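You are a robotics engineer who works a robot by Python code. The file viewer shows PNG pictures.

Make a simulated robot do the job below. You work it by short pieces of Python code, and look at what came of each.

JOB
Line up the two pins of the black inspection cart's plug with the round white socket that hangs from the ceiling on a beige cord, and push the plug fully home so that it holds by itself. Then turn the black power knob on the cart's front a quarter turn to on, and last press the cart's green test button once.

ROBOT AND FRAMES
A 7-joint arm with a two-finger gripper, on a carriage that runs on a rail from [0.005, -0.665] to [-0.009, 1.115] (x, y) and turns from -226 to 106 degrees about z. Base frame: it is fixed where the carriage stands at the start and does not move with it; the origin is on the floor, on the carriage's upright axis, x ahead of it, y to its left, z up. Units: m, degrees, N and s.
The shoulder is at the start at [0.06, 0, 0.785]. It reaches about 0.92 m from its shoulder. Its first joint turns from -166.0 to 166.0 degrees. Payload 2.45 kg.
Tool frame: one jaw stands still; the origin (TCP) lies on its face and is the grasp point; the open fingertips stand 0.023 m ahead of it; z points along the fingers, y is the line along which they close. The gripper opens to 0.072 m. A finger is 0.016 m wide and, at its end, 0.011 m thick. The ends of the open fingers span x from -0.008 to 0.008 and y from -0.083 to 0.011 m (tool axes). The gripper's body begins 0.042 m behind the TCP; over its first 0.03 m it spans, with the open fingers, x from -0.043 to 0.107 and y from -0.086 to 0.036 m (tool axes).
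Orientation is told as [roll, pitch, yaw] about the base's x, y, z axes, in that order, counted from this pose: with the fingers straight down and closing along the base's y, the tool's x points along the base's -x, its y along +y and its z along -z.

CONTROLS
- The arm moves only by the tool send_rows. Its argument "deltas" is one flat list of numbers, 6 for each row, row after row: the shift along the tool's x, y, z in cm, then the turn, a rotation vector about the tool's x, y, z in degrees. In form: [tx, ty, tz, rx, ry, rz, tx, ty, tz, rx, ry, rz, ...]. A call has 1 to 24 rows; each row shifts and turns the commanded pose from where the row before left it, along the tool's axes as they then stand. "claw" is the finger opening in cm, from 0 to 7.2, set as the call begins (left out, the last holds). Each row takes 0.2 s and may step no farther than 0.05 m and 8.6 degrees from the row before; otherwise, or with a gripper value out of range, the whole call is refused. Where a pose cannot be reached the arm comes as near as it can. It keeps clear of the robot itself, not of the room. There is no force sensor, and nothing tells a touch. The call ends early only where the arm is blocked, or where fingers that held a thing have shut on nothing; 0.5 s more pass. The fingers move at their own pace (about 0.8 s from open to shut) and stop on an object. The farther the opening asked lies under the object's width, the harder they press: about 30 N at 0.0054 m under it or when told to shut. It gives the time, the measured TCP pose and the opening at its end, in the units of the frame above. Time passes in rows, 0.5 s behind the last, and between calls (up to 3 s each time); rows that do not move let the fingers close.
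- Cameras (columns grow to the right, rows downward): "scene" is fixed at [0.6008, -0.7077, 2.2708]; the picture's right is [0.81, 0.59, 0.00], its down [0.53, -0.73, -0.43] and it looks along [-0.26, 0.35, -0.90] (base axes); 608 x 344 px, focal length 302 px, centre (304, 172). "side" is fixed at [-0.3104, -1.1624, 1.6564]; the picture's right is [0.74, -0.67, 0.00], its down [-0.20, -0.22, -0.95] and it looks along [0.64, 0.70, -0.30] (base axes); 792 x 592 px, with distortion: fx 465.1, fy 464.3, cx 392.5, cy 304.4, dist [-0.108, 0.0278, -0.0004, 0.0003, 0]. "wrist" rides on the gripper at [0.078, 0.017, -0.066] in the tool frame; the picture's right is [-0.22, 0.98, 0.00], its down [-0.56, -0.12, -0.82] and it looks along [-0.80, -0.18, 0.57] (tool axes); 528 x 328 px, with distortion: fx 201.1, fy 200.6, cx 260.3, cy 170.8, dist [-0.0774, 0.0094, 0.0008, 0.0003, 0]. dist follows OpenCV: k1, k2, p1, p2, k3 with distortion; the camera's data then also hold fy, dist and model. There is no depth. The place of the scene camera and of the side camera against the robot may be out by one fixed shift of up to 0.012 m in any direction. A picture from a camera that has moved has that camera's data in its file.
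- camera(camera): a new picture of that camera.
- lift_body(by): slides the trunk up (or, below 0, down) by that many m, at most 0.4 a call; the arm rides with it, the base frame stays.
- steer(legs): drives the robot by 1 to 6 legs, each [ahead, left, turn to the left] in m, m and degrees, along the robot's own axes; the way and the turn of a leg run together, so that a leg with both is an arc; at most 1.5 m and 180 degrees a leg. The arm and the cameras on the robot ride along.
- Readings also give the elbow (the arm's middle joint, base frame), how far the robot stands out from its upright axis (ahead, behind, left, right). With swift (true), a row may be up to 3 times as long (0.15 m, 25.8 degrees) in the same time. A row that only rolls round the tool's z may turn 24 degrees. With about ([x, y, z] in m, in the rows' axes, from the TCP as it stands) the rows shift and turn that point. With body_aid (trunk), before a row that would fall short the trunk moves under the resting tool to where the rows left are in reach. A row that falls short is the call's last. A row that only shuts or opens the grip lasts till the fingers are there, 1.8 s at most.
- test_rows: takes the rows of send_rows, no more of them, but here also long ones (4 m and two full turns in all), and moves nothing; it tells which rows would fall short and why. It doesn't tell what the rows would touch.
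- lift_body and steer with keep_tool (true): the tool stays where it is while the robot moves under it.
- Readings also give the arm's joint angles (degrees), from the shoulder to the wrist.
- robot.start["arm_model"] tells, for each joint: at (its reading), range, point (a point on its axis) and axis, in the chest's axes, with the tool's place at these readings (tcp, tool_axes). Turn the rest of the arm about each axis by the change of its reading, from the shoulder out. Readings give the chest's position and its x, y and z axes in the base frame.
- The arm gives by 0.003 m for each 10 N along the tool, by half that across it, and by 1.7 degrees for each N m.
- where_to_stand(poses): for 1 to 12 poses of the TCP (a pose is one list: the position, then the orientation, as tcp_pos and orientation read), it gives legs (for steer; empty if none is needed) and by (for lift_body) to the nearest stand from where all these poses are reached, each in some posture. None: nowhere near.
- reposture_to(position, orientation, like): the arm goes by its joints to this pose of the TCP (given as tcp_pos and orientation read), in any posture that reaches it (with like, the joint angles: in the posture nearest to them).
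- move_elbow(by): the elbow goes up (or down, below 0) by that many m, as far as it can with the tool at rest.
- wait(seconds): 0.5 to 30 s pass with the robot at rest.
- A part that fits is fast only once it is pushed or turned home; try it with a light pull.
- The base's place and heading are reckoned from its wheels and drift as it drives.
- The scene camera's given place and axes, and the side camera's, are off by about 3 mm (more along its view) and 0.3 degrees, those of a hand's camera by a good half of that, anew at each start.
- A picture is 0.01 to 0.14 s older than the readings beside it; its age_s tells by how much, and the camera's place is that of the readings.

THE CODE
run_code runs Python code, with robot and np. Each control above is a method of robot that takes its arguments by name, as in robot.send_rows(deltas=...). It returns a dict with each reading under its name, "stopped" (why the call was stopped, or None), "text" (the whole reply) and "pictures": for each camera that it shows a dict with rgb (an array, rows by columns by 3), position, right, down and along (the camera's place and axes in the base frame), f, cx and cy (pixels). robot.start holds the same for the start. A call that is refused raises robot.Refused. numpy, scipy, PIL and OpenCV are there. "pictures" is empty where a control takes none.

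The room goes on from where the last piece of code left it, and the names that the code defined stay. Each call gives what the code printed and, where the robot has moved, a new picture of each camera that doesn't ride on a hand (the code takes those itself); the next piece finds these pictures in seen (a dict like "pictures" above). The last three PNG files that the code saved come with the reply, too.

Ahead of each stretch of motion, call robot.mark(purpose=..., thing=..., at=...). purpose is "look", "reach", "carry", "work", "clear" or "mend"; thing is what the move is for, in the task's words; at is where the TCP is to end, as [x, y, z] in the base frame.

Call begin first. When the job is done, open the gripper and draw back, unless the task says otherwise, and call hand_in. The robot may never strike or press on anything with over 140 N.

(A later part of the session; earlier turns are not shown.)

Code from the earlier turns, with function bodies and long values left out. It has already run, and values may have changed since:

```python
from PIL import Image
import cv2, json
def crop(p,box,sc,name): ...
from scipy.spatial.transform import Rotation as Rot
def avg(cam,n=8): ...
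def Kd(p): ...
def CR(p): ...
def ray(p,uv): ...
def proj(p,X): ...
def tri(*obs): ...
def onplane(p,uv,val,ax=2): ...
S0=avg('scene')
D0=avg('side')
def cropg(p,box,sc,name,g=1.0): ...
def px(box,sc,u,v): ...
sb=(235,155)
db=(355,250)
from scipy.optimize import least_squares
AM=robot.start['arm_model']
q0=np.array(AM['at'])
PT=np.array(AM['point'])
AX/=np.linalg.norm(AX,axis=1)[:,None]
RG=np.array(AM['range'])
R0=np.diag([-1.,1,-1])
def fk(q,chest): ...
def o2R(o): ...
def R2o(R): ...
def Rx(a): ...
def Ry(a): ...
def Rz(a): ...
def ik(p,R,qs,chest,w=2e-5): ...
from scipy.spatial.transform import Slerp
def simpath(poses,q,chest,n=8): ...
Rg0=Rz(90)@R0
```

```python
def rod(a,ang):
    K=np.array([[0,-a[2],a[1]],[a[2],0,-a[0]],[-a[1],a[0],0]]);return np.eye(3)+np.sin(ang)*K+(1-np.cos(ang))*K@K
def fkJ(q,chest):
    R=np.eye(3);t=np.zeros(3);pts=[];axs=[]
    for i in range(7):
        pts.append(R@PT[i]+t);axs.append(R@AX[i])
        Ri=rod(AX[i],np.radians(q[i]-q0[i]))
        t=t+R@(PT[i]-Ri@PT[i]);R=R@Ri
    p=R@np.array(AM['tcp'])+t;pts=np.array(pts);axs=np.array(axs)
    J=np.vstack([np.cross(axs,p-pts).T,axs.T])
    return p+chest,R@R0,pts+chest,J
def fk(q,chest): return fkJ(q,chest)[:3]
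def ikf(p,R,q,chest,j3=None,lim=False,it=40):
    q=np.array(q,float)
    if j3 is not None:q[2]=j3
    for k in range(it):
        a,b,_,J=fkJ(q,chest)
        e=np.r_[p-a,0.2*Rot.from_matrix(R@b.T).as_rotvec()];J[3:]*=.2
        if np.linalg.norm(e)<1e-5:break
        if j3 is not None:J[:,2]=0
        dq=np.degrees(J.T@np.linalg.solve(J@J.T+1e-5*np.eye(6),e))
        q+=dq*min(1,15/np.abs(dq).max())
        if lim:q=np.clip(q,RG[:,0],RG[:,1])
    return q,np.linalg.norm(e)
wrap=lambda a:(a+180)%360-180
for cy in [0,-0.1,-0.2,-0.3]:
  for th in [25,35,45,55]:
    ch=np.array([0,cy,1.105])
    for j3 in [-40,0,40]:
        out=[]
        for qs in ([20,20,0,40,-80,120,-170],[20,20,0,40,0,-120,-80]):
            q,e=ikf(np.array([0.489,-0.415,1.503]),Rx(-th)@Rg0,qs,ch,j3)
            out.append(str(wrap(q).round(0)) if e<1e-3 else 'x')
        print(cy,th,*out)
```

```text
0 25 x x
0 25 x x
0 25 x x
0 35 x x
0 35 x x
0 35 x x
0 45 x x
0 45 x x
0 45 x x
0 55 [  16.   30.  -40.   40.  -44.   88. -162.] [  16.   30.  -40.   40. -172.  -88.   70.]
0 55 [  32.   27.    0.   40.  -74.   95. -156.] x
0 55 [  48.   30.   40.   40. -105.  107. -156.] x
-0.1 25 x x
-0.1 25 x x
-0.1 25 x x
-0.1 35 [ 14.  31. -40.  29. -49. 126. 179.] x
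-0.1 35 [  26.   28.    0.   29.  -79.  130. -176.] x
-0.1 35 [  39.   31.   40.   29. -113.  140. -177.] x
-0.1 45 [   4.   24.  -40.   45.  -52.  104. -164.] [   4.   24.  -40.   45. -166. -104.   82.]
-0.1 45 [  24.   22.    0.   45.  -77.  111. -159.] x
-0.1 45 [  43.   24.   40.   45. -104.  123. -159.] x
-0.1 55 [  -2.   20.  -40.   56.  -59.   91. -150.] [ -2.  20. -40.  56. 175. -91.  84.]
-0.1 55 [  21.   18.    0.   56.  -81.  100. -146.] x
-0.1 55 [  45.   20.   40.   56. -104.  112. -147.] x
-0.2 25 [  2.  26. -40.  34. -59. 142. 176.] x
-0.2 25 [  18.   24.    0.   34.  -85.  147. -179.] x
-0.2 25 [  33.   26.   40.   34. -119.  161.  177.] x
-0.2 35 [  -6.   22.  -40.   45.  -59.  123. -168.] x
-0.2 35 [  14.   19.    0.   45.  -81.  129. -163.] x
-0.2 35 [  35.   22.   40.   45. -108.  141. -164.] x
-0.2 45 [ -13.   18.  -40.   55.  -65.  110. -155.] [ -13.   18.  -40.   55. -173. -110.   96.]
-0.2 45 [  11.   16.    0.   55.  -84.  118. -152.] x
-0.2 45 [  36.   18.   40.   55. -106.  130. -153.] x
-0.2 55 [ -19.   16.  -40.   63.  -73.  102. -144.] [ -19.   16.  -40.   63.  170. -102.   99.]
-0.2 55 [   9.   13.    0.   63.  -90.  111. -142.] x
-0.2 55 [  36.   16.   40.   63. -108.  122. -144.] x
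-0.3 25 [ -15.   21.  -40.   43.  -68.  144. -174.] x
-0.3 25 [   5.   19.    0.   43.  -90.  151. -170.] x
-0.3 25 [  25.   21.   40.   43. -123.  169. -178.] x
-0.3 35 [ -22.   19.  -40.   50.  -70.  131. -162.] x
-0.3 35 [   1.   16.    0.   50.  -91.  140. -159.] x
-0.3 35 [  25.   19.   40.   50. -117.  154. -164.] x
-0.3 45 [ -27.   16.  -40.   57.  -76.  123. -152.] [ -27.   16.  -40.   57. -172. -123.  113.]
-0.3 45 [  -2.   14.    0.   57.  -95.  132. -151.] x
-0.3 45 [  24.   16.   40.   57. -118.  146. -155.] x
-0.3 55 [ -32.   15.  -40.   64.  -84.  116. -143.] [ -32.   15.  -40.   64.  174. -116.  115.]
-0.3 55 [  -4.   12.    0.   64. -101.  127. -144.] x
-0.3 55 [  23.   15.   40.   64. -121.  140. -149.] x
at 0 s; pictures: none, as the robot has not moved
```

```python
for cy in [-0.1,-0.2]:
 for cz in [1.105,0.95,0.8]:
  for th in [35,45]:
    ch=np.array([0,cy,cz])
    for j3 in [-70,-35,0,35]:
        out=[]
        for qs in ([20+j3,-20,0,130,-150,90,-60],[20+j3,-20,0,130,100,-90,120]):
            q,e=ikf(np.array([0.263,-0.442,1.419]),Rx(-90-th)@Rg0,qs,ch,j3)
            out.append(str(wrap(q).round(0)) if e<1e-3 else 'x')
        print(cy,cz,th,*out,fk(q,ch)[2][3].round(2))
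```

```text
-0.1 1.105 35 [-32.  -9. -70. 136. 175. 117. -79.] [ -61.  -45.  -70.  136.   80. -154.  163.] [-0.04 -0.36  1.4 ]
-0.1 1.105 35 [   7.   -3.  -35.  136. -180.  111.  -69.] [   7.   -3.  -35.  136.   72. -111. -177.] [ 0.07 -0.12  1.51]
-0.1 1.105 35 [  44.   -3.    0.  136. -179.  109.  -66.] [  44.   -3.    0.  136.   71. -109. -177.] [ 0.07 -0.11  1.51]
-0.1 1.105 35 [  80.   -3.   35.  136. -177.  107.  -64.] [  80.   -3.   35.  136.   71. -107. -176.] [ 0.08 -0.11  1.51]
-0.1 1.105 45 [-20.   5. -70. 137. 170. 122. -64.] [ -20.    5.  -70.  137.   73. -122. -161.] [ 0.12 -0.12  1.51]
-0.1 1.105 45 [ 12.   2. -35. 137. 166. 125. -70.] [  12.    2.  -35.  137.   74. -125. -162.] [ 0.1  -0.13  1.51]
-0.1 1.105 45 [ 46.   2.   0. 137. 165. 126. -72.] [  46.    2.    0.  137.   74. -126. -163.] [ 0.1  -0.14  1.51]
-0.1 1.105 45 [ 81.   2.  35. 137. 164. 128. -74.] [  81.    2.   35.  137.   75. -128. -163.] [ 0.09 -0.14  1.51]
-0.1 0.95 35 x x [ 0.03 -0.17  1.35]
-0.1 0.95 35 [  -2.  -15.  -35.  115. -167.   88.  -87.] [ -2. -15. -35. 115.  64. -88. 145.] [-0.01 -0.12  1.35]
-0.1 0.95 35 [  44.  -12.    0.  115. -161.   78.  -72.] [ 44. -12.   0. 115.  63. -78. 151.] [ 0.03 -0.07  1.36]
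-0.1 0.95 35 [  89.  -15.   35.  115. -157.   67.  -58.] [ 89. -15.  35. 115.  59. -67. 159.] [ 0.08 -0.02  1.35]
-0.1 0.95 45 x x [-0.03 -0.3   1.29]
-0.1 0.95 45 [  4. -11. -35. 117. 180.  95. -79.] [  4. -11. -35. 117.  57. -95. 158.] [ 0.01 -0.12  1.35]
-0.1 0.95 45 [  46.   -9.    0.  117. -176.   89.  -69.] [ 46.  -9.   0. 117.  57. -89. 164.] [ 0.04 -0.08  1.36]
-0.1 0.95 45 [  88.  -11.   35.  117. -172.   83.  -58.] [ 88. -11.  35. 117.  55. -83. 170.] [ 0.08 -0.05  1.35]
-0.1 0.8 35 x x [ 0.01 -0.22  1.19]
-0.1 0.8 35 [  -4.  -12.  -35.   87. -149.   66. -100.] [ -4. -12. -35.  87.  67. -66. 115.] [ 0.01 -0.13  1.2 ]
-0.1 0.8 35 [  44.   -9.    0.   87. -141.   55.  -88.] [ 44.  -9.   0.  87.  68. -55. 121.] [ 0.04 -0.08  1.21]
-0.1 0.8 35 [  91.  -12.   35.   87. -135.   45.  -76.] [ 91. -12.  35.  87.  68. -45. 127.] [ 0.08 -0.04  1.2 ]
-0.1 0.8 45 x x [ 0.02 -0.19  1.2 ]
-0.1 0.8 45 [   2.  -11.  -35.   90. -163.   68.  -87.] [  2. -11. -35.  90.  54. -68. 131.] [ 0.01 -0.12  1.2 ]
-0.1 0.8 45 [  46.   -8.    0.   90. -159.   62.  -76.] [ 46.  -8.   0.  90.  54. -62. 137.] [ 0.05 -0.08  1.21]
-0.1 0.8 45 [  91.  -11.   35.   90. -155.   55.  -64.] [ 91. -11.  35.  90.  54. -55. 145.] [ 0.08 -0.06  1.2 ]
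-0.2 1.105 35 x x [ 0.02 -0.36  1.48]
-0.2 1.105 35 [-17. -14. -35. 144. 176. 135. -99.] [ -17.  -14.  -35.  144.   97. -135. -178.] [ 0.   -0.24  1.51]
-0.2 1.105 35 [  25.  -11.    0.  144. -173.  122.  -84.] [  25.  -11.    0.  144.   91. -122. -180.] [ 0.03 -0.18  1.51]
-0.2 1.105 35 [  66.  -14.   35.  144. -166.  110.  -70.] [  66.  -14.   35.  144.   86. -110. -179.] [ 0.05 -0.13  1.51]
-0.2 1.105 45 x x [ 0.01 -0.33  1.49]
-0.2 1.105 45 [  -9.   -8.  -35.  146.  160.  146. -100.] [  -9.   -8.  -35.  146.   98. -146. -162.] [ 0.04 -0.23  1.51]
-0.2 1.105 45 [ 29.  -6.   0. 146. 167. 139. -90.] [  29.   -6.    0.  146.   94. -139. -163.] [ 0.05 -0.2   1.51]
-0.2 1.105 45 [ 68.  -8.  35. 146. 174. 132. -80.] [  68.   -8.   35.  146.   90. -132. -164.] [ 0.07 -0.17  1.51]
-0.2 0.95 35 x x [ 0.03 -0.33  1.33]
-0.2 0.95 35 [ -34.  -28.  -35.  122.  178.  122. -128.] [ -34.  -28.  -35.  122.   82. -122.  136.] [-0.06 -0.31  1.32]
-0.2 0.95 35 [  25.  -20.    0.  122. -158.   93.  -93.] [ 25. -20.   0. 122.  77. -93. 142.] [-0.03 -0.16  1.34]
-0.2 0.95 35 [  84.  -28.   35.  122. -145.   64.  -63.] [ 84. -28.  35. 122.  69. -64. 152.] [ 0.06 -0.03  1.32]
-0.2 0.95 45 x x [ 0.02 -0.33  1.33]
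-0.2 0.95 45 [ -24.  -25.  -35.  125.  171.  119. -117.] [ -24.  -25.  -35.  125.   71. -119.  143.] [-0.06 -0.28  1.33]
-0.2 0.95 45 [  29.  -18.    0.  125. -172.  100.  -88.] [  29.  -18.    0.  125.   69. -100.  153.] [-0.02 -0.16  1.35]
-0.2 0.95 45 [  83.  -25.   35.  125. -162.   80.  -61.] [ 83. -25.  35. 125.  64. -80. 164.] [ 0.06 -0.06  1.33]
-0.2 0.8 35 x x [ 0.03 -0.31  1.19]
-0.2 0.8 35 [ -44.  -26.  -35.   93. -173.  103. -141.] [ -44.  -26.  -35.   93.   71. -103.  103.] [-0.03 -0.32  1.18]
-0.2 0.8 35 [  25.  -17.    0.   93. -143.   73. -108.] [ 25. -17.   0.  93.  78. -73. 113.] [-0.01 -0.17  1.2 ]
-0.2 0.8 35 [  94.  -26.   35.   93. -121.   39.  -79.] [ 94. -26.  35.  93.  79. -39. 121.] [ 0.09 -0.05  1.18]
-0.2 0.8 45 x x [ 0.03 -0.3   1.19]
-0.2 0.8 45 [ -35.  -25.  -35.   97. -178.   96. -128.] [-35. -25. -35.  97.  61. -96. 110.] [-0.04 -0.3   1.18]
-0.2 0.8 45 [  29.  -17.    0.   97. -157.   74.  -96.] [ 29. -17.   0.  97.  65. -74. 125.] [-0.01 -0.16  1.2 ]
-0.2 0.8 45 [  93.  -25.   35.   97. -144.   49.  -64.] [ 93. -25.  35.  97.  62. -49. 142.] [ 0.09 -0.06  1.18]
at 0 s; pictures: none, as the robot has not moved
```

```python
from scipy.interpolate import CubicSpline, PchipInterpolator
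from scipy.spatial.transform import RotationSpline
last=robot.start
def cur(): return np.array(last['tcp_pos'],float),o2R(last['orientation'])
def mkrows(wps,vmax=0.04,wmax=7.5,start=None,ease=True,nmin=1):
    p,R=start if start is not None else cur()
    P=np.array([p]+[w[0] for w in wps],float);Rs=Rot.from_matrix([R]+[w[1] for w in wps])
    d=[max(np.linalg.norm(P[i+1]-P[i])/vmax,np.degrees((Rs[i].inv()*Rs[i+1]).magnitude())/wmax,1e-3) for i in range(len(wps))]
    T=np.r_[0,np.cumsum(d)]
    if len(wps)>1: fp=PchipInterpolator(T,P);fr=RotationSpline(T,Rs)
    else: fp=lambda t:P[0]+np.outer(t/T[1],P[1]-P[0]);fr=Slerp(T,Rs)
    tt=np.linspace(0,T[-1],600);pp=fp(tt);rr=fr(tt)
    c=np.r_[0,np.cumsum(np.maximum(np.linalg.norm(np.diff(pp,axis=0),axis=1)/vmax,np.degrees((rr[:-1].inv()*rr[1:]).magnitude())/wmax)+1e-12)]
    n=max(nmin,int(np.ceil(c[-1]+(1 if ease and c[-1]>1.5 else 0))))
    w=np.ones(n)
    if ease and n>=3:w[0]=w[-1]=.5
    ts=np.clip(np.interp(np.cumsum(w)/w.sum()*c[-1],c,tt),0,T[-1])
    rows=[];poses=[]
    for p2,R2 in zip(fp(ts),fr(ts).as_matrix()):
        rows.append(np.r_[R.T@(p2-p)*100,Rot.from_matrix(R.T@R2).as_rotvec(degrees=True)]);p,R=p2,R2;poses.append((p2,R2))
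    return np.array(rows),poses
def flat(rows): return [float(x) for x in np.ravel(rows)]
def send(rows,**k):
    global last
    last=robot.send_rows(deltas=flat(rows),**k);print(last['text'],'\nSTOPPED:',last['stopped']);return last
robot.mark(purpose='reach',thing="cart's plug",at=[0.104,-0.405,1.318])
last=robot.steer(legs=[[0,-0.23,0]],keep_tool=True);print(last['text'])
last=robot.lift_body(by=0.32);print(last['text'])
rows,poses=mkrows([([0.255,-0.375,1.43],Rx(-85)@Rg0)])
print(len(rows),robot.test_rows(deltas=flat(rows))['text'])
```

```text
t: 4.3
tcp_pos: [0.1038, -0.4055, 0.9997]
orientation: [0.1, 0.0, 0.0]
gripper_width: 0.0722
joint angles: [68.1, -20.5, -6.9, 116.5, -33.7, 101.0, -105.6]
elbow: [0.0164, -0.0937, 1.1773]
trunk travel left (down, up): [-0.268, 0.322]
robot x, y, heading: [0.0045, -0.1928, -0.1]
stands out: [0.218, 0.228, 1.514, 0.687]
chest position: [0.0024, -0.189, 0.7837]
chest axes: [[1.0, 0.0, 0.0], [0.0, 1.0, 0.0002], [0.0, -0.0002, 1.0]]
cut short: leg 1
t: 8.7
tcp_pos: [0.1028, -0.4058, 1.3185]
orientation: [0.1, 0.0, 0.0]
gripper_width: 0.0722
joint angles: [68.1, -20.5, -7.0, 116.7, -33.6, 100.9, -105.5]
elbow: [0.0163, -0.0912, 1.4953]
trunk travel left (down, up): [-0.588, 0.002]
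robot x, y, heading: [0.0046, -0.1928, -0.1]
stands out: [0.218, 0.228, 1.514, 0.687]
chest position: [0.0028, -0.1871, 1.1044]
chest axes: [[1.0, 0.0, 0.0], [0.0, 1.0, 0.0], [0.0, 0.0, 1.0]]
17 every row is in reach
at 9 s; pictures: scene, side
```

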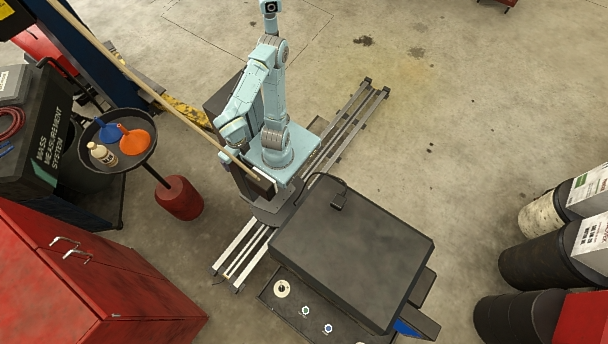

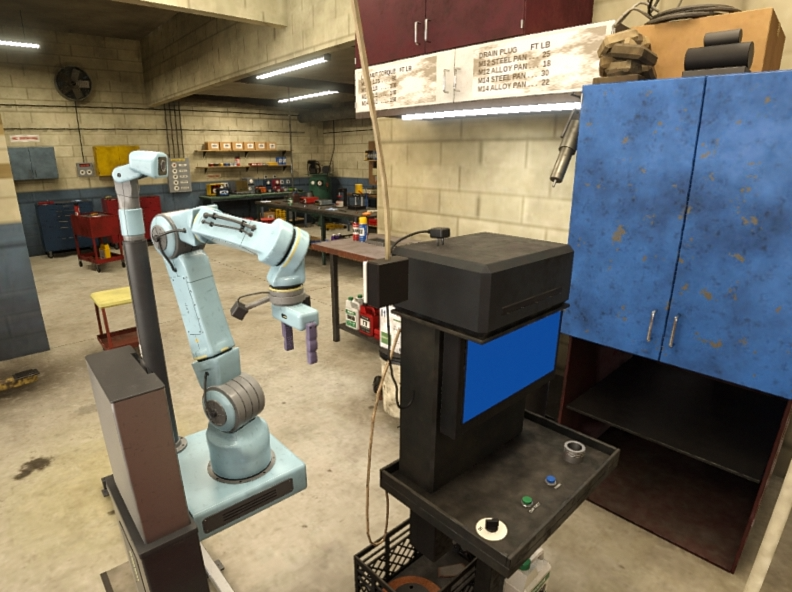

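```python
def boxpts(lo,hi,n=5): return np.array(np.meshgrid(*[np.linspace(a,b,n) for a,b in zip(lo,hi)])).reshape(3,-1).T
def hand(op=0.072):
    return np.vstack([boxpts([-.008,0,-.042],[.008,.011,.023]),boxpts([-.008,-op-.011,-.042],[.008,-op,.023]),boxpts([-.043,-.086,-.085],[.03,.036,-.042]),boxpts([.06,0,-.095],[.107,.036,-.045]),boxpts([-.05,-.05,-.22],[.05,.05,-.085])])
OBS={'socket':([.24,-.512,1.38],[.323,-.466,1.469]),'cord':([.26,-.51,1.469],[.30,-.48,2.2]),'head':([.41,-.64,1.32],[.79,-.345,1.459]),'column':([.42,-.53,.8],[.79,-.35,1.32])}
def clear(poses,op=0.072):
    H=hand(op);out={}
    for k,(lo,hi) in OBS.items():
        ds=[]
        for p,R in poses:
            X=H@R.T+p;ds.append(np.linalg.norm(np.maximum(0,np.maximum(lo-X,X-hi)),axis=1).min())
        out[k]=(round(float(min(ds)),3),int(np.argmin(ds)))
    return out
print(clear(poses,0.056))
def simq(poses,show=3):
    q=np.array(last['joint angles']);ch=np.array(last['chest position'])
    for i,(p,R) in enumerate(poses):
        q,e=ikf(p,R,q,ch)
        if i%show==0 or i==len(poses)-1:print(i,p.round(3),q.round(0),round(e,4),fk(q,ch)[2][3].round(2))
r2,p2=mkrows([([0.31,-0.37,1.515],Rx(-66)@Rg0),([0.40,-0.378,1.54],Rx(-54)@Rg0),([0.48,-0.39,1.535],Rz(3)@Rx(-46)@Rg0),([0.487,-0.412,1.503],Rz(3)@Rx(-40)@Rg0)],start=poses[-1])
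simq(poses+p2,2);print(clear(p2,.056))
```

```text
{'socket': (0.022, 9), 'cord': (0.06, 8), 'head': (0.07, 16), 'column': (0.108, 16)}
0 [ 0.108 -0.405  1.322] [  68.  -21.   -6.  117.  -35.  100. -105.] 0.0 [ 0.02 -0.09  1.5 ]
2 [ 0.127 -0.401  1.336] [  66.  -23.    2.  116.  -42.   97. -103.] 0.0 [ 0.01 -0.07  1.49]
4 [ 0.146 -0.397  1.35 ] [  64.  -25.    9.  117.  -49.   94. -102.] 0.0 [ 0.01 -0.06  1.49]
6 [ 0.165 -0.393  1.364] [  63.  -26.   15.  118.  -56.   91. -101.] 0.0 [ 0.01 -0.05  1.49]
8 [ 0.184 -0.389  1.378] [  62.  -27.   21.  119.  -63.   87. -101.] 0.0 [ 0.   -0.04  1.48]
10 [ 0.203 -0.386  1.392] [  62.  -29.   25.  122.  -70.   82. -101.] 0.0 [-0.   -0.03  1.48]
12 [ 0.222 -0.382  1.406] [  61.  -30.   29.  124.  -78.   77. -101.] 0.0 [-0.01 -0.03  1.47]
14 [ 0.241 -0.378  1.42 ] [  60.  -31.   30.  127.  -86.   70. -100.] 0.0 [-0.01 -0.02  1.47]
16 [ 0.255 -0.375  1.43 ] [ 59. -32.  31. 129. -92.  64. -99.] 0.0 [-0.02 -0.02  1.47]
18 [ 0.276 -0.371  1.48 ] [  58.  -28.   30.  113.  -79.   72. -120.] 0.0 [-0.01 -0.04  1.48]
20 [ 0.328 -0.371  1.524] [  62.  -17.   38.   91.  -74.   91. -139.] 0.0 [ 0.04 -0.1   1.5 ]
22 [ 0.398 -0.378  1.54 ] [  67.    1.   60.   72.  -94.  118. -148.] 0.0 [ 0.1  -0.2   1.51]
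24 [ 0.47  -0.386  1.537] [  44.   18.   58.   54. -122.  139. -162.] 0.0 [ 0.19 -0.26  1.48]
26 [ 0.487 -0.412  1.503] [  48.   22.   61.   52. -117.  139. -160.] 0.0 [ 0.2  -0.29  1.47]
{'socket': (0.069, 0), 'cord': (0.085, 0), 'head': (0.021, 9), 'column': (0.119, 0)}
at 9 s; pictures: none, as the robot has not moved
```

```python
p,R=cur();Rl=Rx(-85)@Rg0
Rm=Slerp([0,1],Rot.from_matrix([R,Rl]))(0.5).as_matrix()
rows,poses=mkrows([([0.17,-0.375,1.378],Rm),([0.255,-0.378,1.43],Rl)],wmax=8.2)
print(len(rows),clear(poses,0.056));t=robot.test_rows(deltas=flat(rows));print(t)
if 'every row' in t['text']:
    robot.mark(purpose='reach',thing="cart's plug",at=[0.255,-0.378,1.43])
    send(rows,claw=5.6)
    W1=avg('wrist');L1=last;S1=avg('scene');D1=avg('side')
    cropg(W1,(0,0,528,328),2,'a.png')
    c=proj(W1,[0.281,-0.467,1.424])[0];print(c)
    b=(int(c[0])-70,max(0,int(c[1])-60),int(c[0])+70,int(c[1])+60);print(b);cropg(W1,b,8,'b.png',1.5)
```

```text
16 {'socket': (0.037, 9), 'cord': (0.076, 3), 'head': (0.069, 15), 'column': (0.108, 15)}
{'stopped': None, 'text': 'every row is in reach', 'every row is in reach': '', 'pictures': {}}
t: 13.1
tcp_pos: [0.2547, -0.3777, 1.4316]
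orientation: [2.2, 84.9, 92.0]
gripper_width: 0.0559
joint angles: [78.8, -39.5, 36.7, 128.4, -77.0, 45.4, -101.0]
elbow: [0.04, 0.0477, 1.4336]
joints allow a turn about the tool's z of: [360.0, -30.0]
trunk travel left (down, up): [-0.588, 0.002]
robot x, y, heading: [0.0046, -0.1928, -0.1]
stands out: [0.332, 0.228, 1.514, 0.687]
chest position: [0.0027, -0.1872, 1.1045]
chest axes: [[1.0, 0.0, 0.0001], [0.0, 1.0, 0.0], [-0.0001, 0.0, 1.0]] 
STOPPED: None
[229.0726  72.6863]
(159, 12, 299, 132)
at 13 s; pictures: scene, side, a.png, b.png
```

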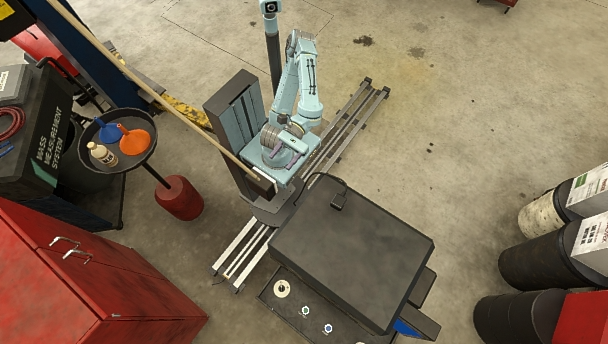

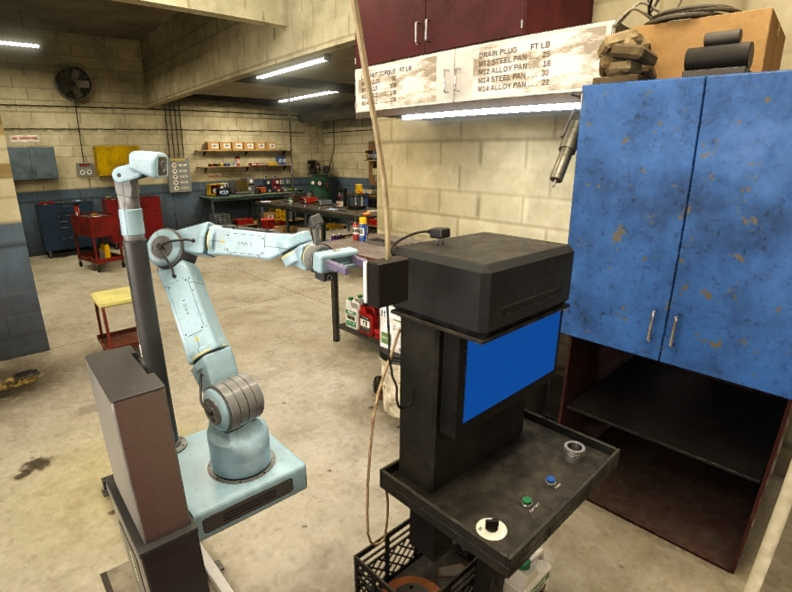

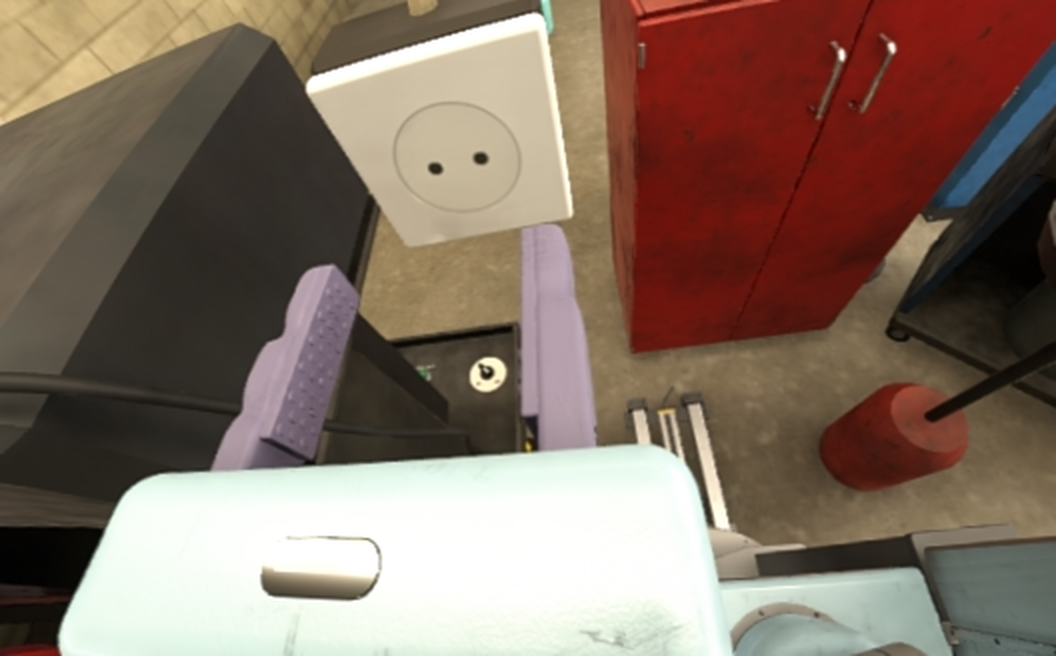

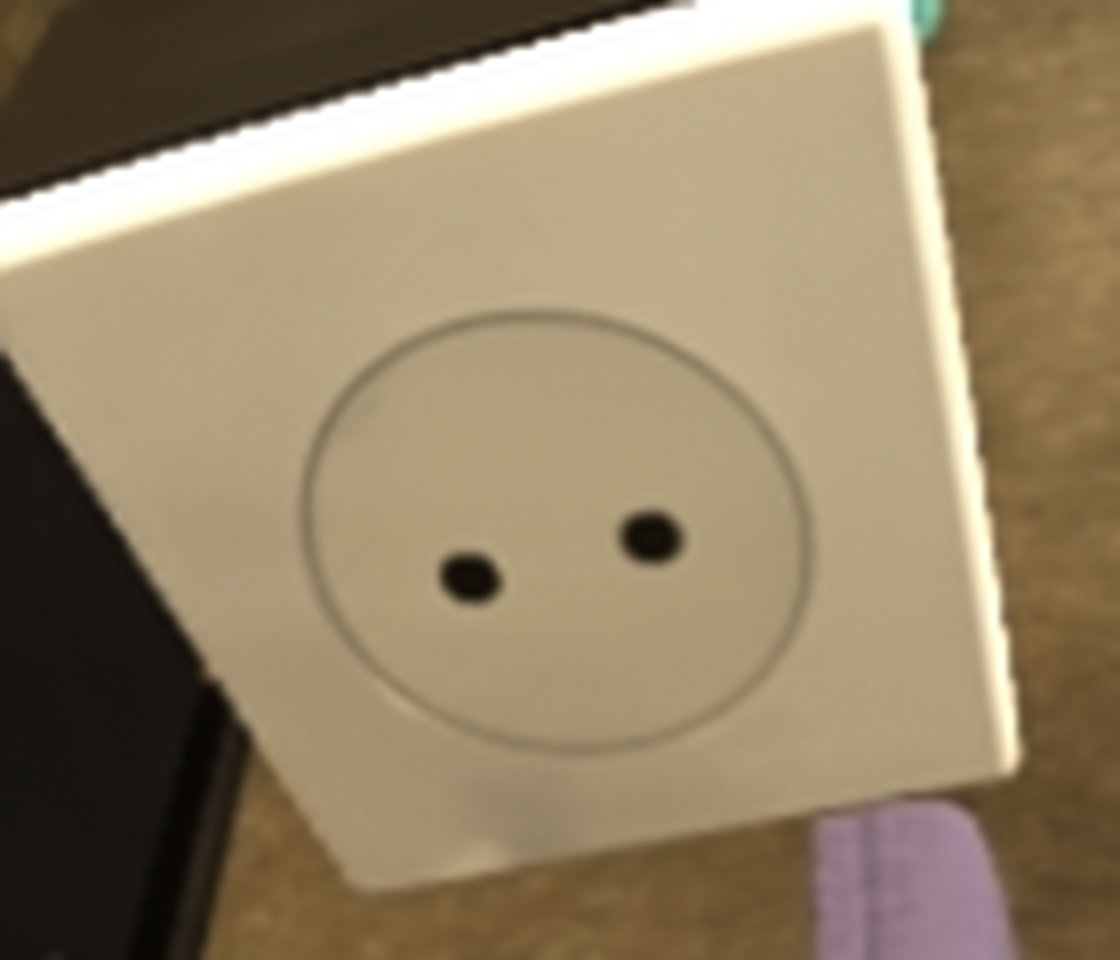

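```python
from scipy.ndimage import map_coordinates
def rect(p,O,U,V,half,res,name=None,g=1.0):
    a=np.arange(-half,half,res)+res/2;A,B=np.meshgrid(a,a)
    X=np.array(O)+A.reshape(-1,1)*np.array(U)+B.reshape(-1,1)*np.array(V)
    uv=proj(p,X).reshape(len(a),len(a),2).astype(np.float32)
    im=cv2.remap((255*(p['rgb']/255.)**g).astype(np.uint8),uv[...,0],uv[...,1],cv2.INTER_CUBIC)
    if name:Image.fromarray(im).save(name)
    return im
def blob(p,uv,r=7):
    g=p['rgb'].astype(float).mean(2);u,v=int(round(uv[0])),int(round(uv[1]))
    s=g[v-r:v+r+1,u-r:u+r+1];bg=np.median(np.r_[s[0],s[-1],s[:,0],s[:,-1]]);w=np.clip((bg-s)/(bg-s.min())-.15,0,.7)
    yy,xx=np.mgrid[v-r:v+r+1,u-r:u+r+1];return np.array([(w*xx).sum(),(w*yy).sum()])/w.sum()
h1=[blob(W1,px((159,12),8,470,578)),blob(W1,px((159,12),8,651,537))]
for h in h1:print(h,onplane(W1,h,-0.467,1))
rect(W1,[0.281,-0.467,1.424],[-1,0,0],[0,0,-1],0.05,0.0001,'a.png',1.5)
print({k:v for k,v in W1.items() if k!='rgb'})
p,R=cur();print(R.T@(W1['position']-p),R.T@CR(W1))
wp=[([0.31,-0.37,1.515],Rx(-66)@Rg0),([0.40,-0.378,1.542],Rx(-54)@Rg0),([0.48,-0.392,1.535],Rz(2)@Rx(-46)@Rg0)]
rows,poses=mkrows(wp)
r3,p3=mkrows([([0.487,-0.412,1.503],Rz(3)@Rx(-38)@Rg0)],start=poses[-1],vmax=0.015)
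print(len(rows),clear(poses,0.056),robot.test_rows(deltas=flat(np.vstack([rows,r3])))['text'])
simq(poses+p3,2)
```

```text
[217.3074  83.823 ] [ 0.2942 -0.467   1.4164]
[239.9051  78.7792] [ 0.2742 -0.467   1.4165]
{'position': array([ 0.2384, -0.318 ,  1.5145]), 'right': array([-0.9767,  0.0199, -0.2137]), 'down': array([ 0.1242,  0.8646, -0.4869]), 'along': array([ 0.1751, -0.5021, -0.8469]), 'f': 201.1, 'cx': 260.3, 'cy': 170.8, 'fy': 200.6, 'dist': array([-0.0774,  0.0094,  0.0008,  0.0003,  0.    ]), 'model': 'radial', 'age_s': 0.082}
[ 0.0772  0.0168 -0.0668] [[-0.2177 -0.5614 -0.7984]
 [ 0.976  -0.1229 -0.1797]
 [ 0.0027 -0.8184  0.5747]]
9 {'socket': (0.066, 0), 'cord': (0.082, 0), 'head': (0.045, 2), 'column': (0.119, 0)} every row is in reach
0 [ 0.26  -0.375  1.448] [  76.  -38.   35.  124.  -72.   50. -110.] 0.0 [0.03 0.04 1.44]
2 [ 0.298 -0.37   1.506] [  75.  -28.   38.  102.  -61.   71. -136.] 0.0 [ 0.04 -0.02  1.48]
4 [ 0.359 -0.373  1.536] [  85.  -16.   56.   82.  -66.   94. -146.] 0.0 [ 0.09 -0.1   1.5 ]
6 [ 0.429 -0.382  1.542] [ 134.  -13.  105.   63.  -65.  106. -156.] 0.0 [ 0.16 -0.14  1.5 ]
8 [ 0.48  -0.392  1.535] [ 156.  -23.  113.   49.  -50.  111. -167.] 0.0 [ 0.23 -0.15  1.47]
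10 [ 0.484 -0.402  1.519] [ 159.  -23.  115.   50.  -47.  112. -168.] 0.0 [ 0.24 -0.16  1.47]
12 [ 0.487 -0.412  1.503] [ 162.  -23.  117.   51.  -43.  112. -170.] 0.0 [ 0.24 -0.17  1.47]
at 13 s; pictures: scene, side, a.png
```

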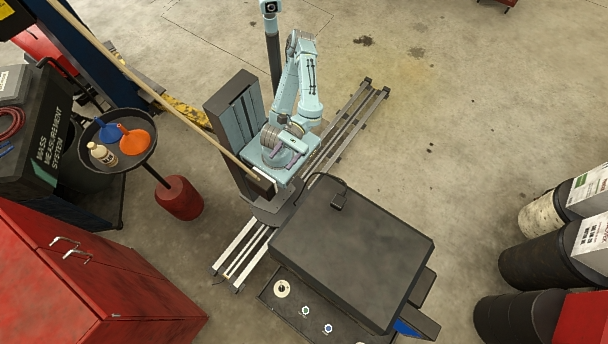

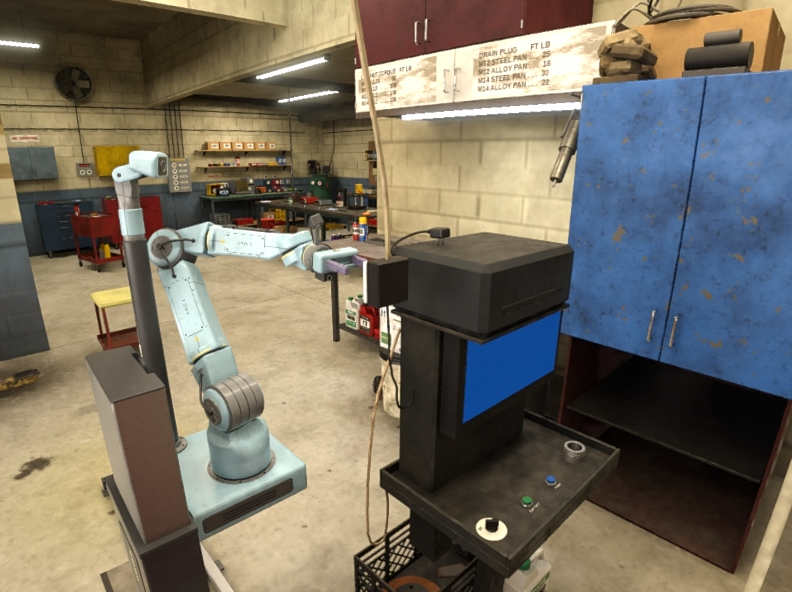

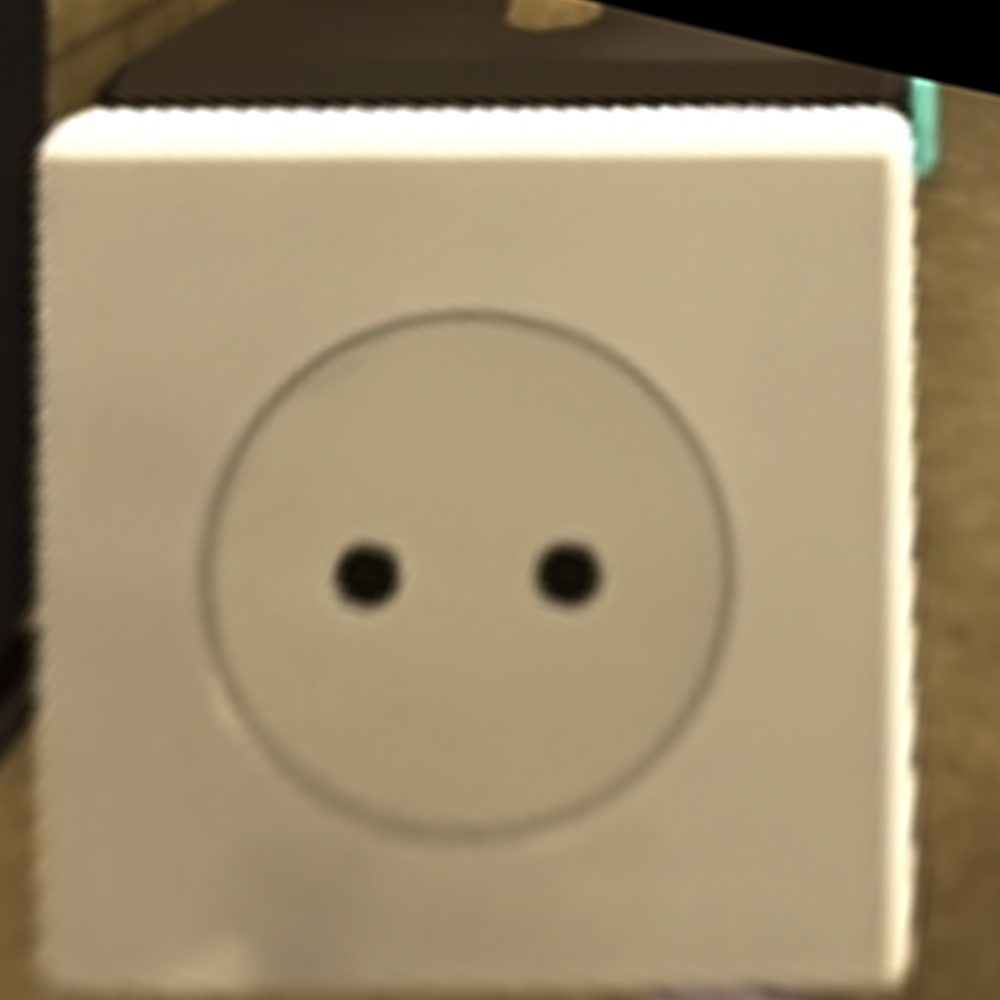

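```python
wp=[([0.31,-0.37,1.515],Rx(-66)@Rg0),([0.40,-0.376,1.542],Rx(-54)@Rg0),([0.482,-0.388,1.535],Rz(2)@Rx(-45)@Rg0)]
rows,poses=mkrows(wp,vmax=0.034)
t=robot.test_rows(deltas=flat(rows));print(len(rows),t['text'])
if 'every row' in t['text']:
    robot.mark(purpose='reach',thing="cart's plug",at=[0.482,-0.388,1.535])
    send(rows)
    W2=avg('wrist');L2=last;S2=avg('scene');D2=avg('side')
    cropg(W2,(0,0,528,328),2,'a.png',0.7)
    c=proj(W2,[0.507,-0.418,1.495])[0];print(c)
    b=(int(c[0])-70,max(0,int(c[1])-60),int(c[0])+70,int(c[1])+60);print(b);cropg(W2,b,8,'b.png',0.6)
    cropg(D2,(360,160,480,270),8,'c.png',0.7)
```

```text
10 every row is in reach
t: 15.9
tcp_pos: [0.4823, -0.3877, 1.5349]
orientation: [-0.3, 45.1, 92.2]
gripper_width: 0.0559
joint angles: [155.5, -25.2, 108.2, 47.0, -45.6, 113.0, -170.7]
elbow: [0.2461, -0.1422, 1.4669]
joints allow a turn about the tool's z of: [360.0, 0.0]
trunk travel left (down, up): [-0.588, 0.002]
robot x, y, heading: [0.0046, -0.1928, -0.1]
stands out: [0.558, 0.228, 1.514, 0.687]
chest position: [0.0025, -0.1873, 1.1039]
chest axes: [[1.0, 0.0, 0.0003], [0.0, 1.0, 0.0001], [-0.0003, -0.0001, 1.0]] 
STOPPED: None
[230.0481 108.6552]
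(160, 48, 300, 168)
at 16 s; pictures: scene, side, a.png, b.png, c.png
```

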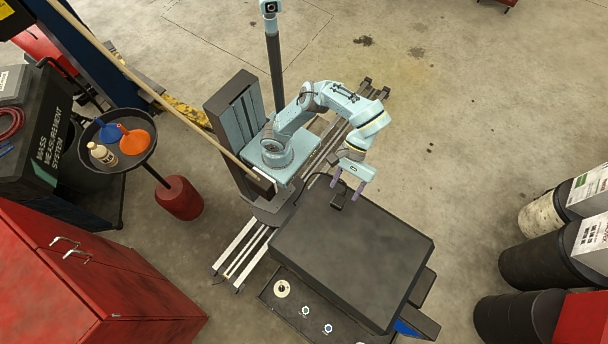

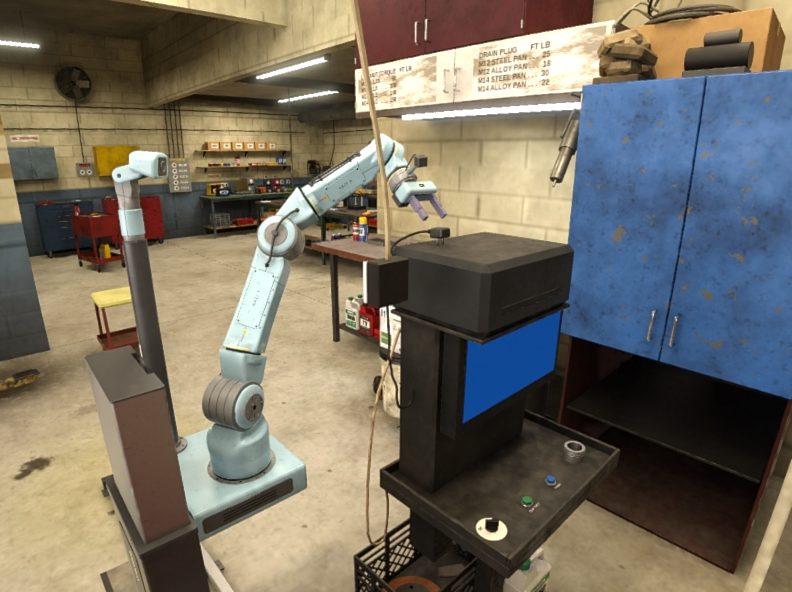

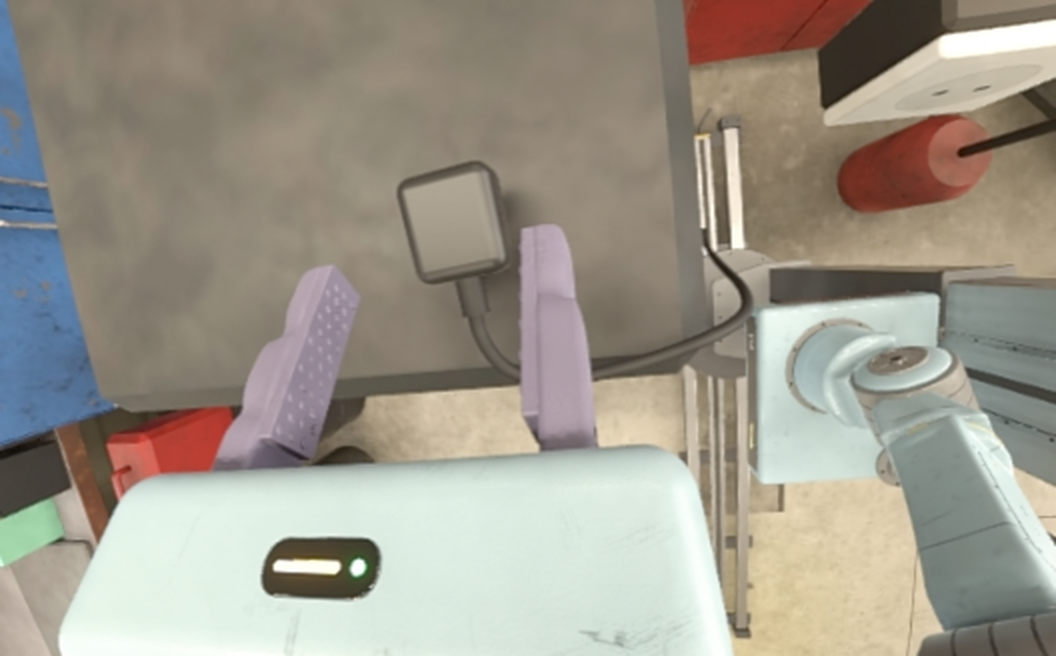

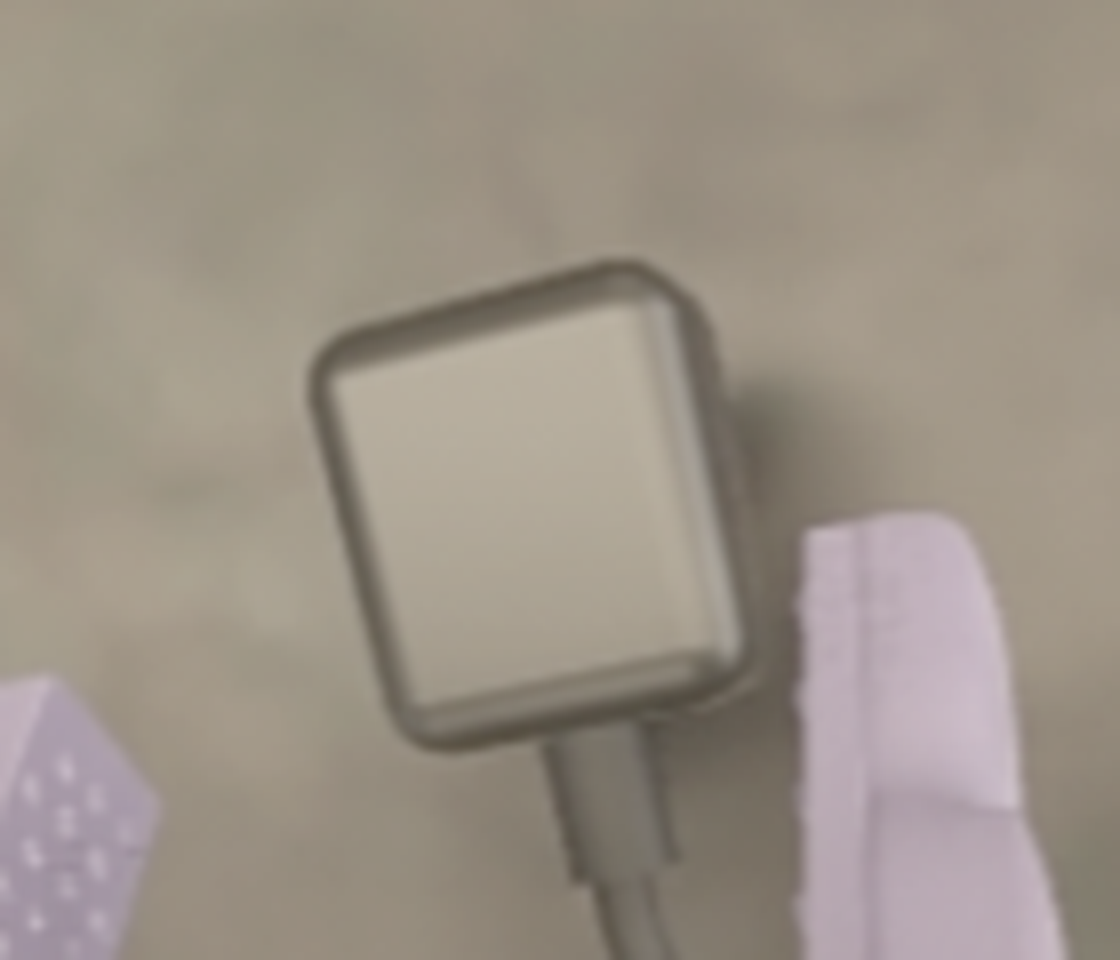

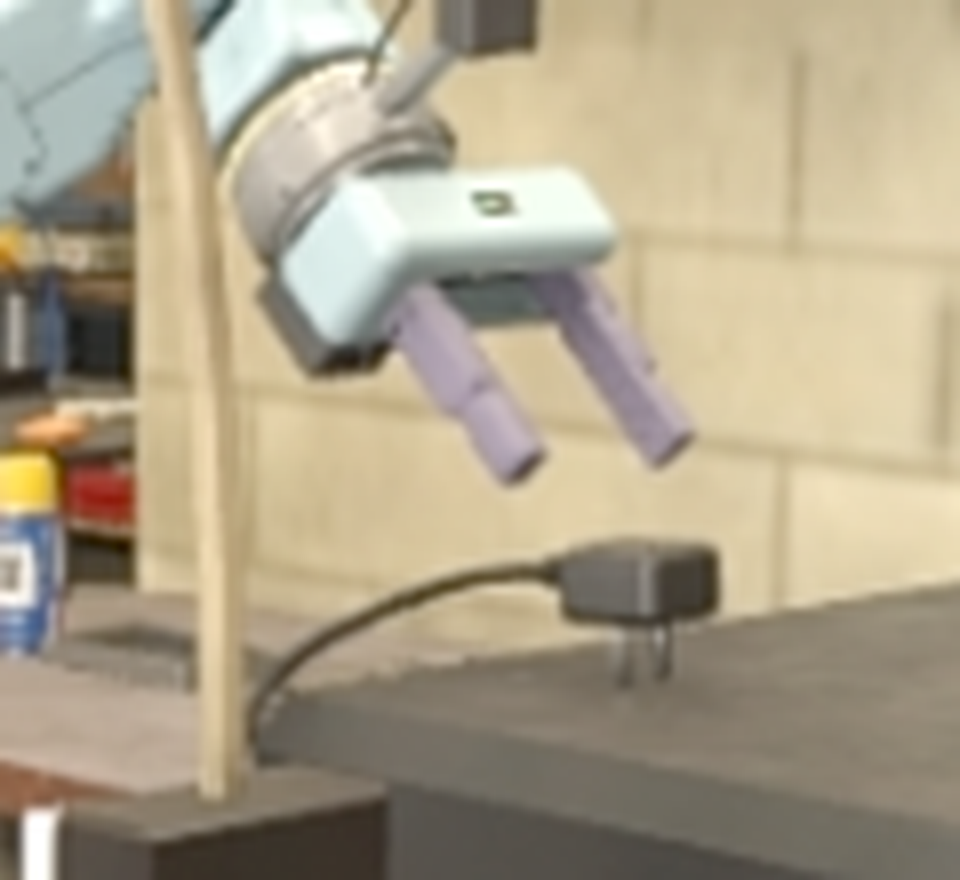

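```python
from PIL import ImageDraw
def edges(lo,hi):
    c=boxpts(lo,hi,2);return [(a,b) for i,a in enumerate(c) for b in c[i+1:] if (np.abs(a-b)>1e-9).sum()==1]
def xf(E,p,R): return [(R@a+p,R@b+p) for a,b in E]
def fingers(L):
    op=L['gripper_width'];return xf(edges([-.008,0,-.03],[.008,.011,.023])+edges([-.008,-op-.011,-.03],[.008,-op,.023]),np.array(L['tcp_pos']),o2R(L['orientation']))
def over(p,box,sc,name,Es,g=0.7):
    a=(255*(p['rgb']/255.)**g).astype(np.uint8);im=Image.fromarray(a).crop(box);im=im.resize((im.width*sc,im.height*sc),Image.BICUBIC);d=ImageDraw.Draw(im)
    for E,col in zip(Es,['red','lime','cyan','yellow']):
        for a,b in E:
            u=(proj(p,np.linspace(a,b,4))-box[:2]+.5)*sc;d.line([tuple(x) for x in u],fill=col)
    im.save(name)
def plugE(w=.035,l=.035,h=.022,pl=.019):
    # origin: centre of the pin face; +z toward the back, +y toward the cord
    return edges([-w/2,-l/2,0],[w/2,l/2,h])+[(np.array([s*.0095,0,0]),np.array([s*.0095,0,-pl])) for s in(-1,1)]
ctr=px((160,48),8,525,510)
print(tri((W2,ctr),(D0,px((415,215),20,505,272))),tri((W2,ctr),(S0,px((315,175),20,478,510))))
PE=xf(plugE(),np.array([0.508,-0.4185,1.479]),Rz(2))
over(D2,(400,190,460,255),16,'a.png',[fingers(L2),PE])
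over(S2,(320,165,375,220),18,'b.png',[fingers(L2),PE])
rect(W2,[0.508,-0.4185,1.499],[-1,0,0],[0,1,0],0.04,0.00008,'c.png',0.6)
h2=[blob(W2,(469.5,46),4),blob(W2,(490.5,43.2),4)];print(h2)
for a,b in zip(h1,h2):print(tri((W1,a),(W2,b)))
```

```text
(array([ 0.5134, -0.4195,  1.4973]), [0.0043, 0.0043]) (array([ 0.5082, -0.4182,  1.4964]), [0.0028, 0.0028])
[array([469.8035,  46.0413]), array([490.3317,  43.803 ])]
(array([ 0.2916, -0.4609,  1.4209]), [0.0004, 0.0004])
(array([ 0.2725, -0.4612,  1.4207]), [0.0004, 0.0004])
at 16 s; pictures: a.png, b.png, c.png
```

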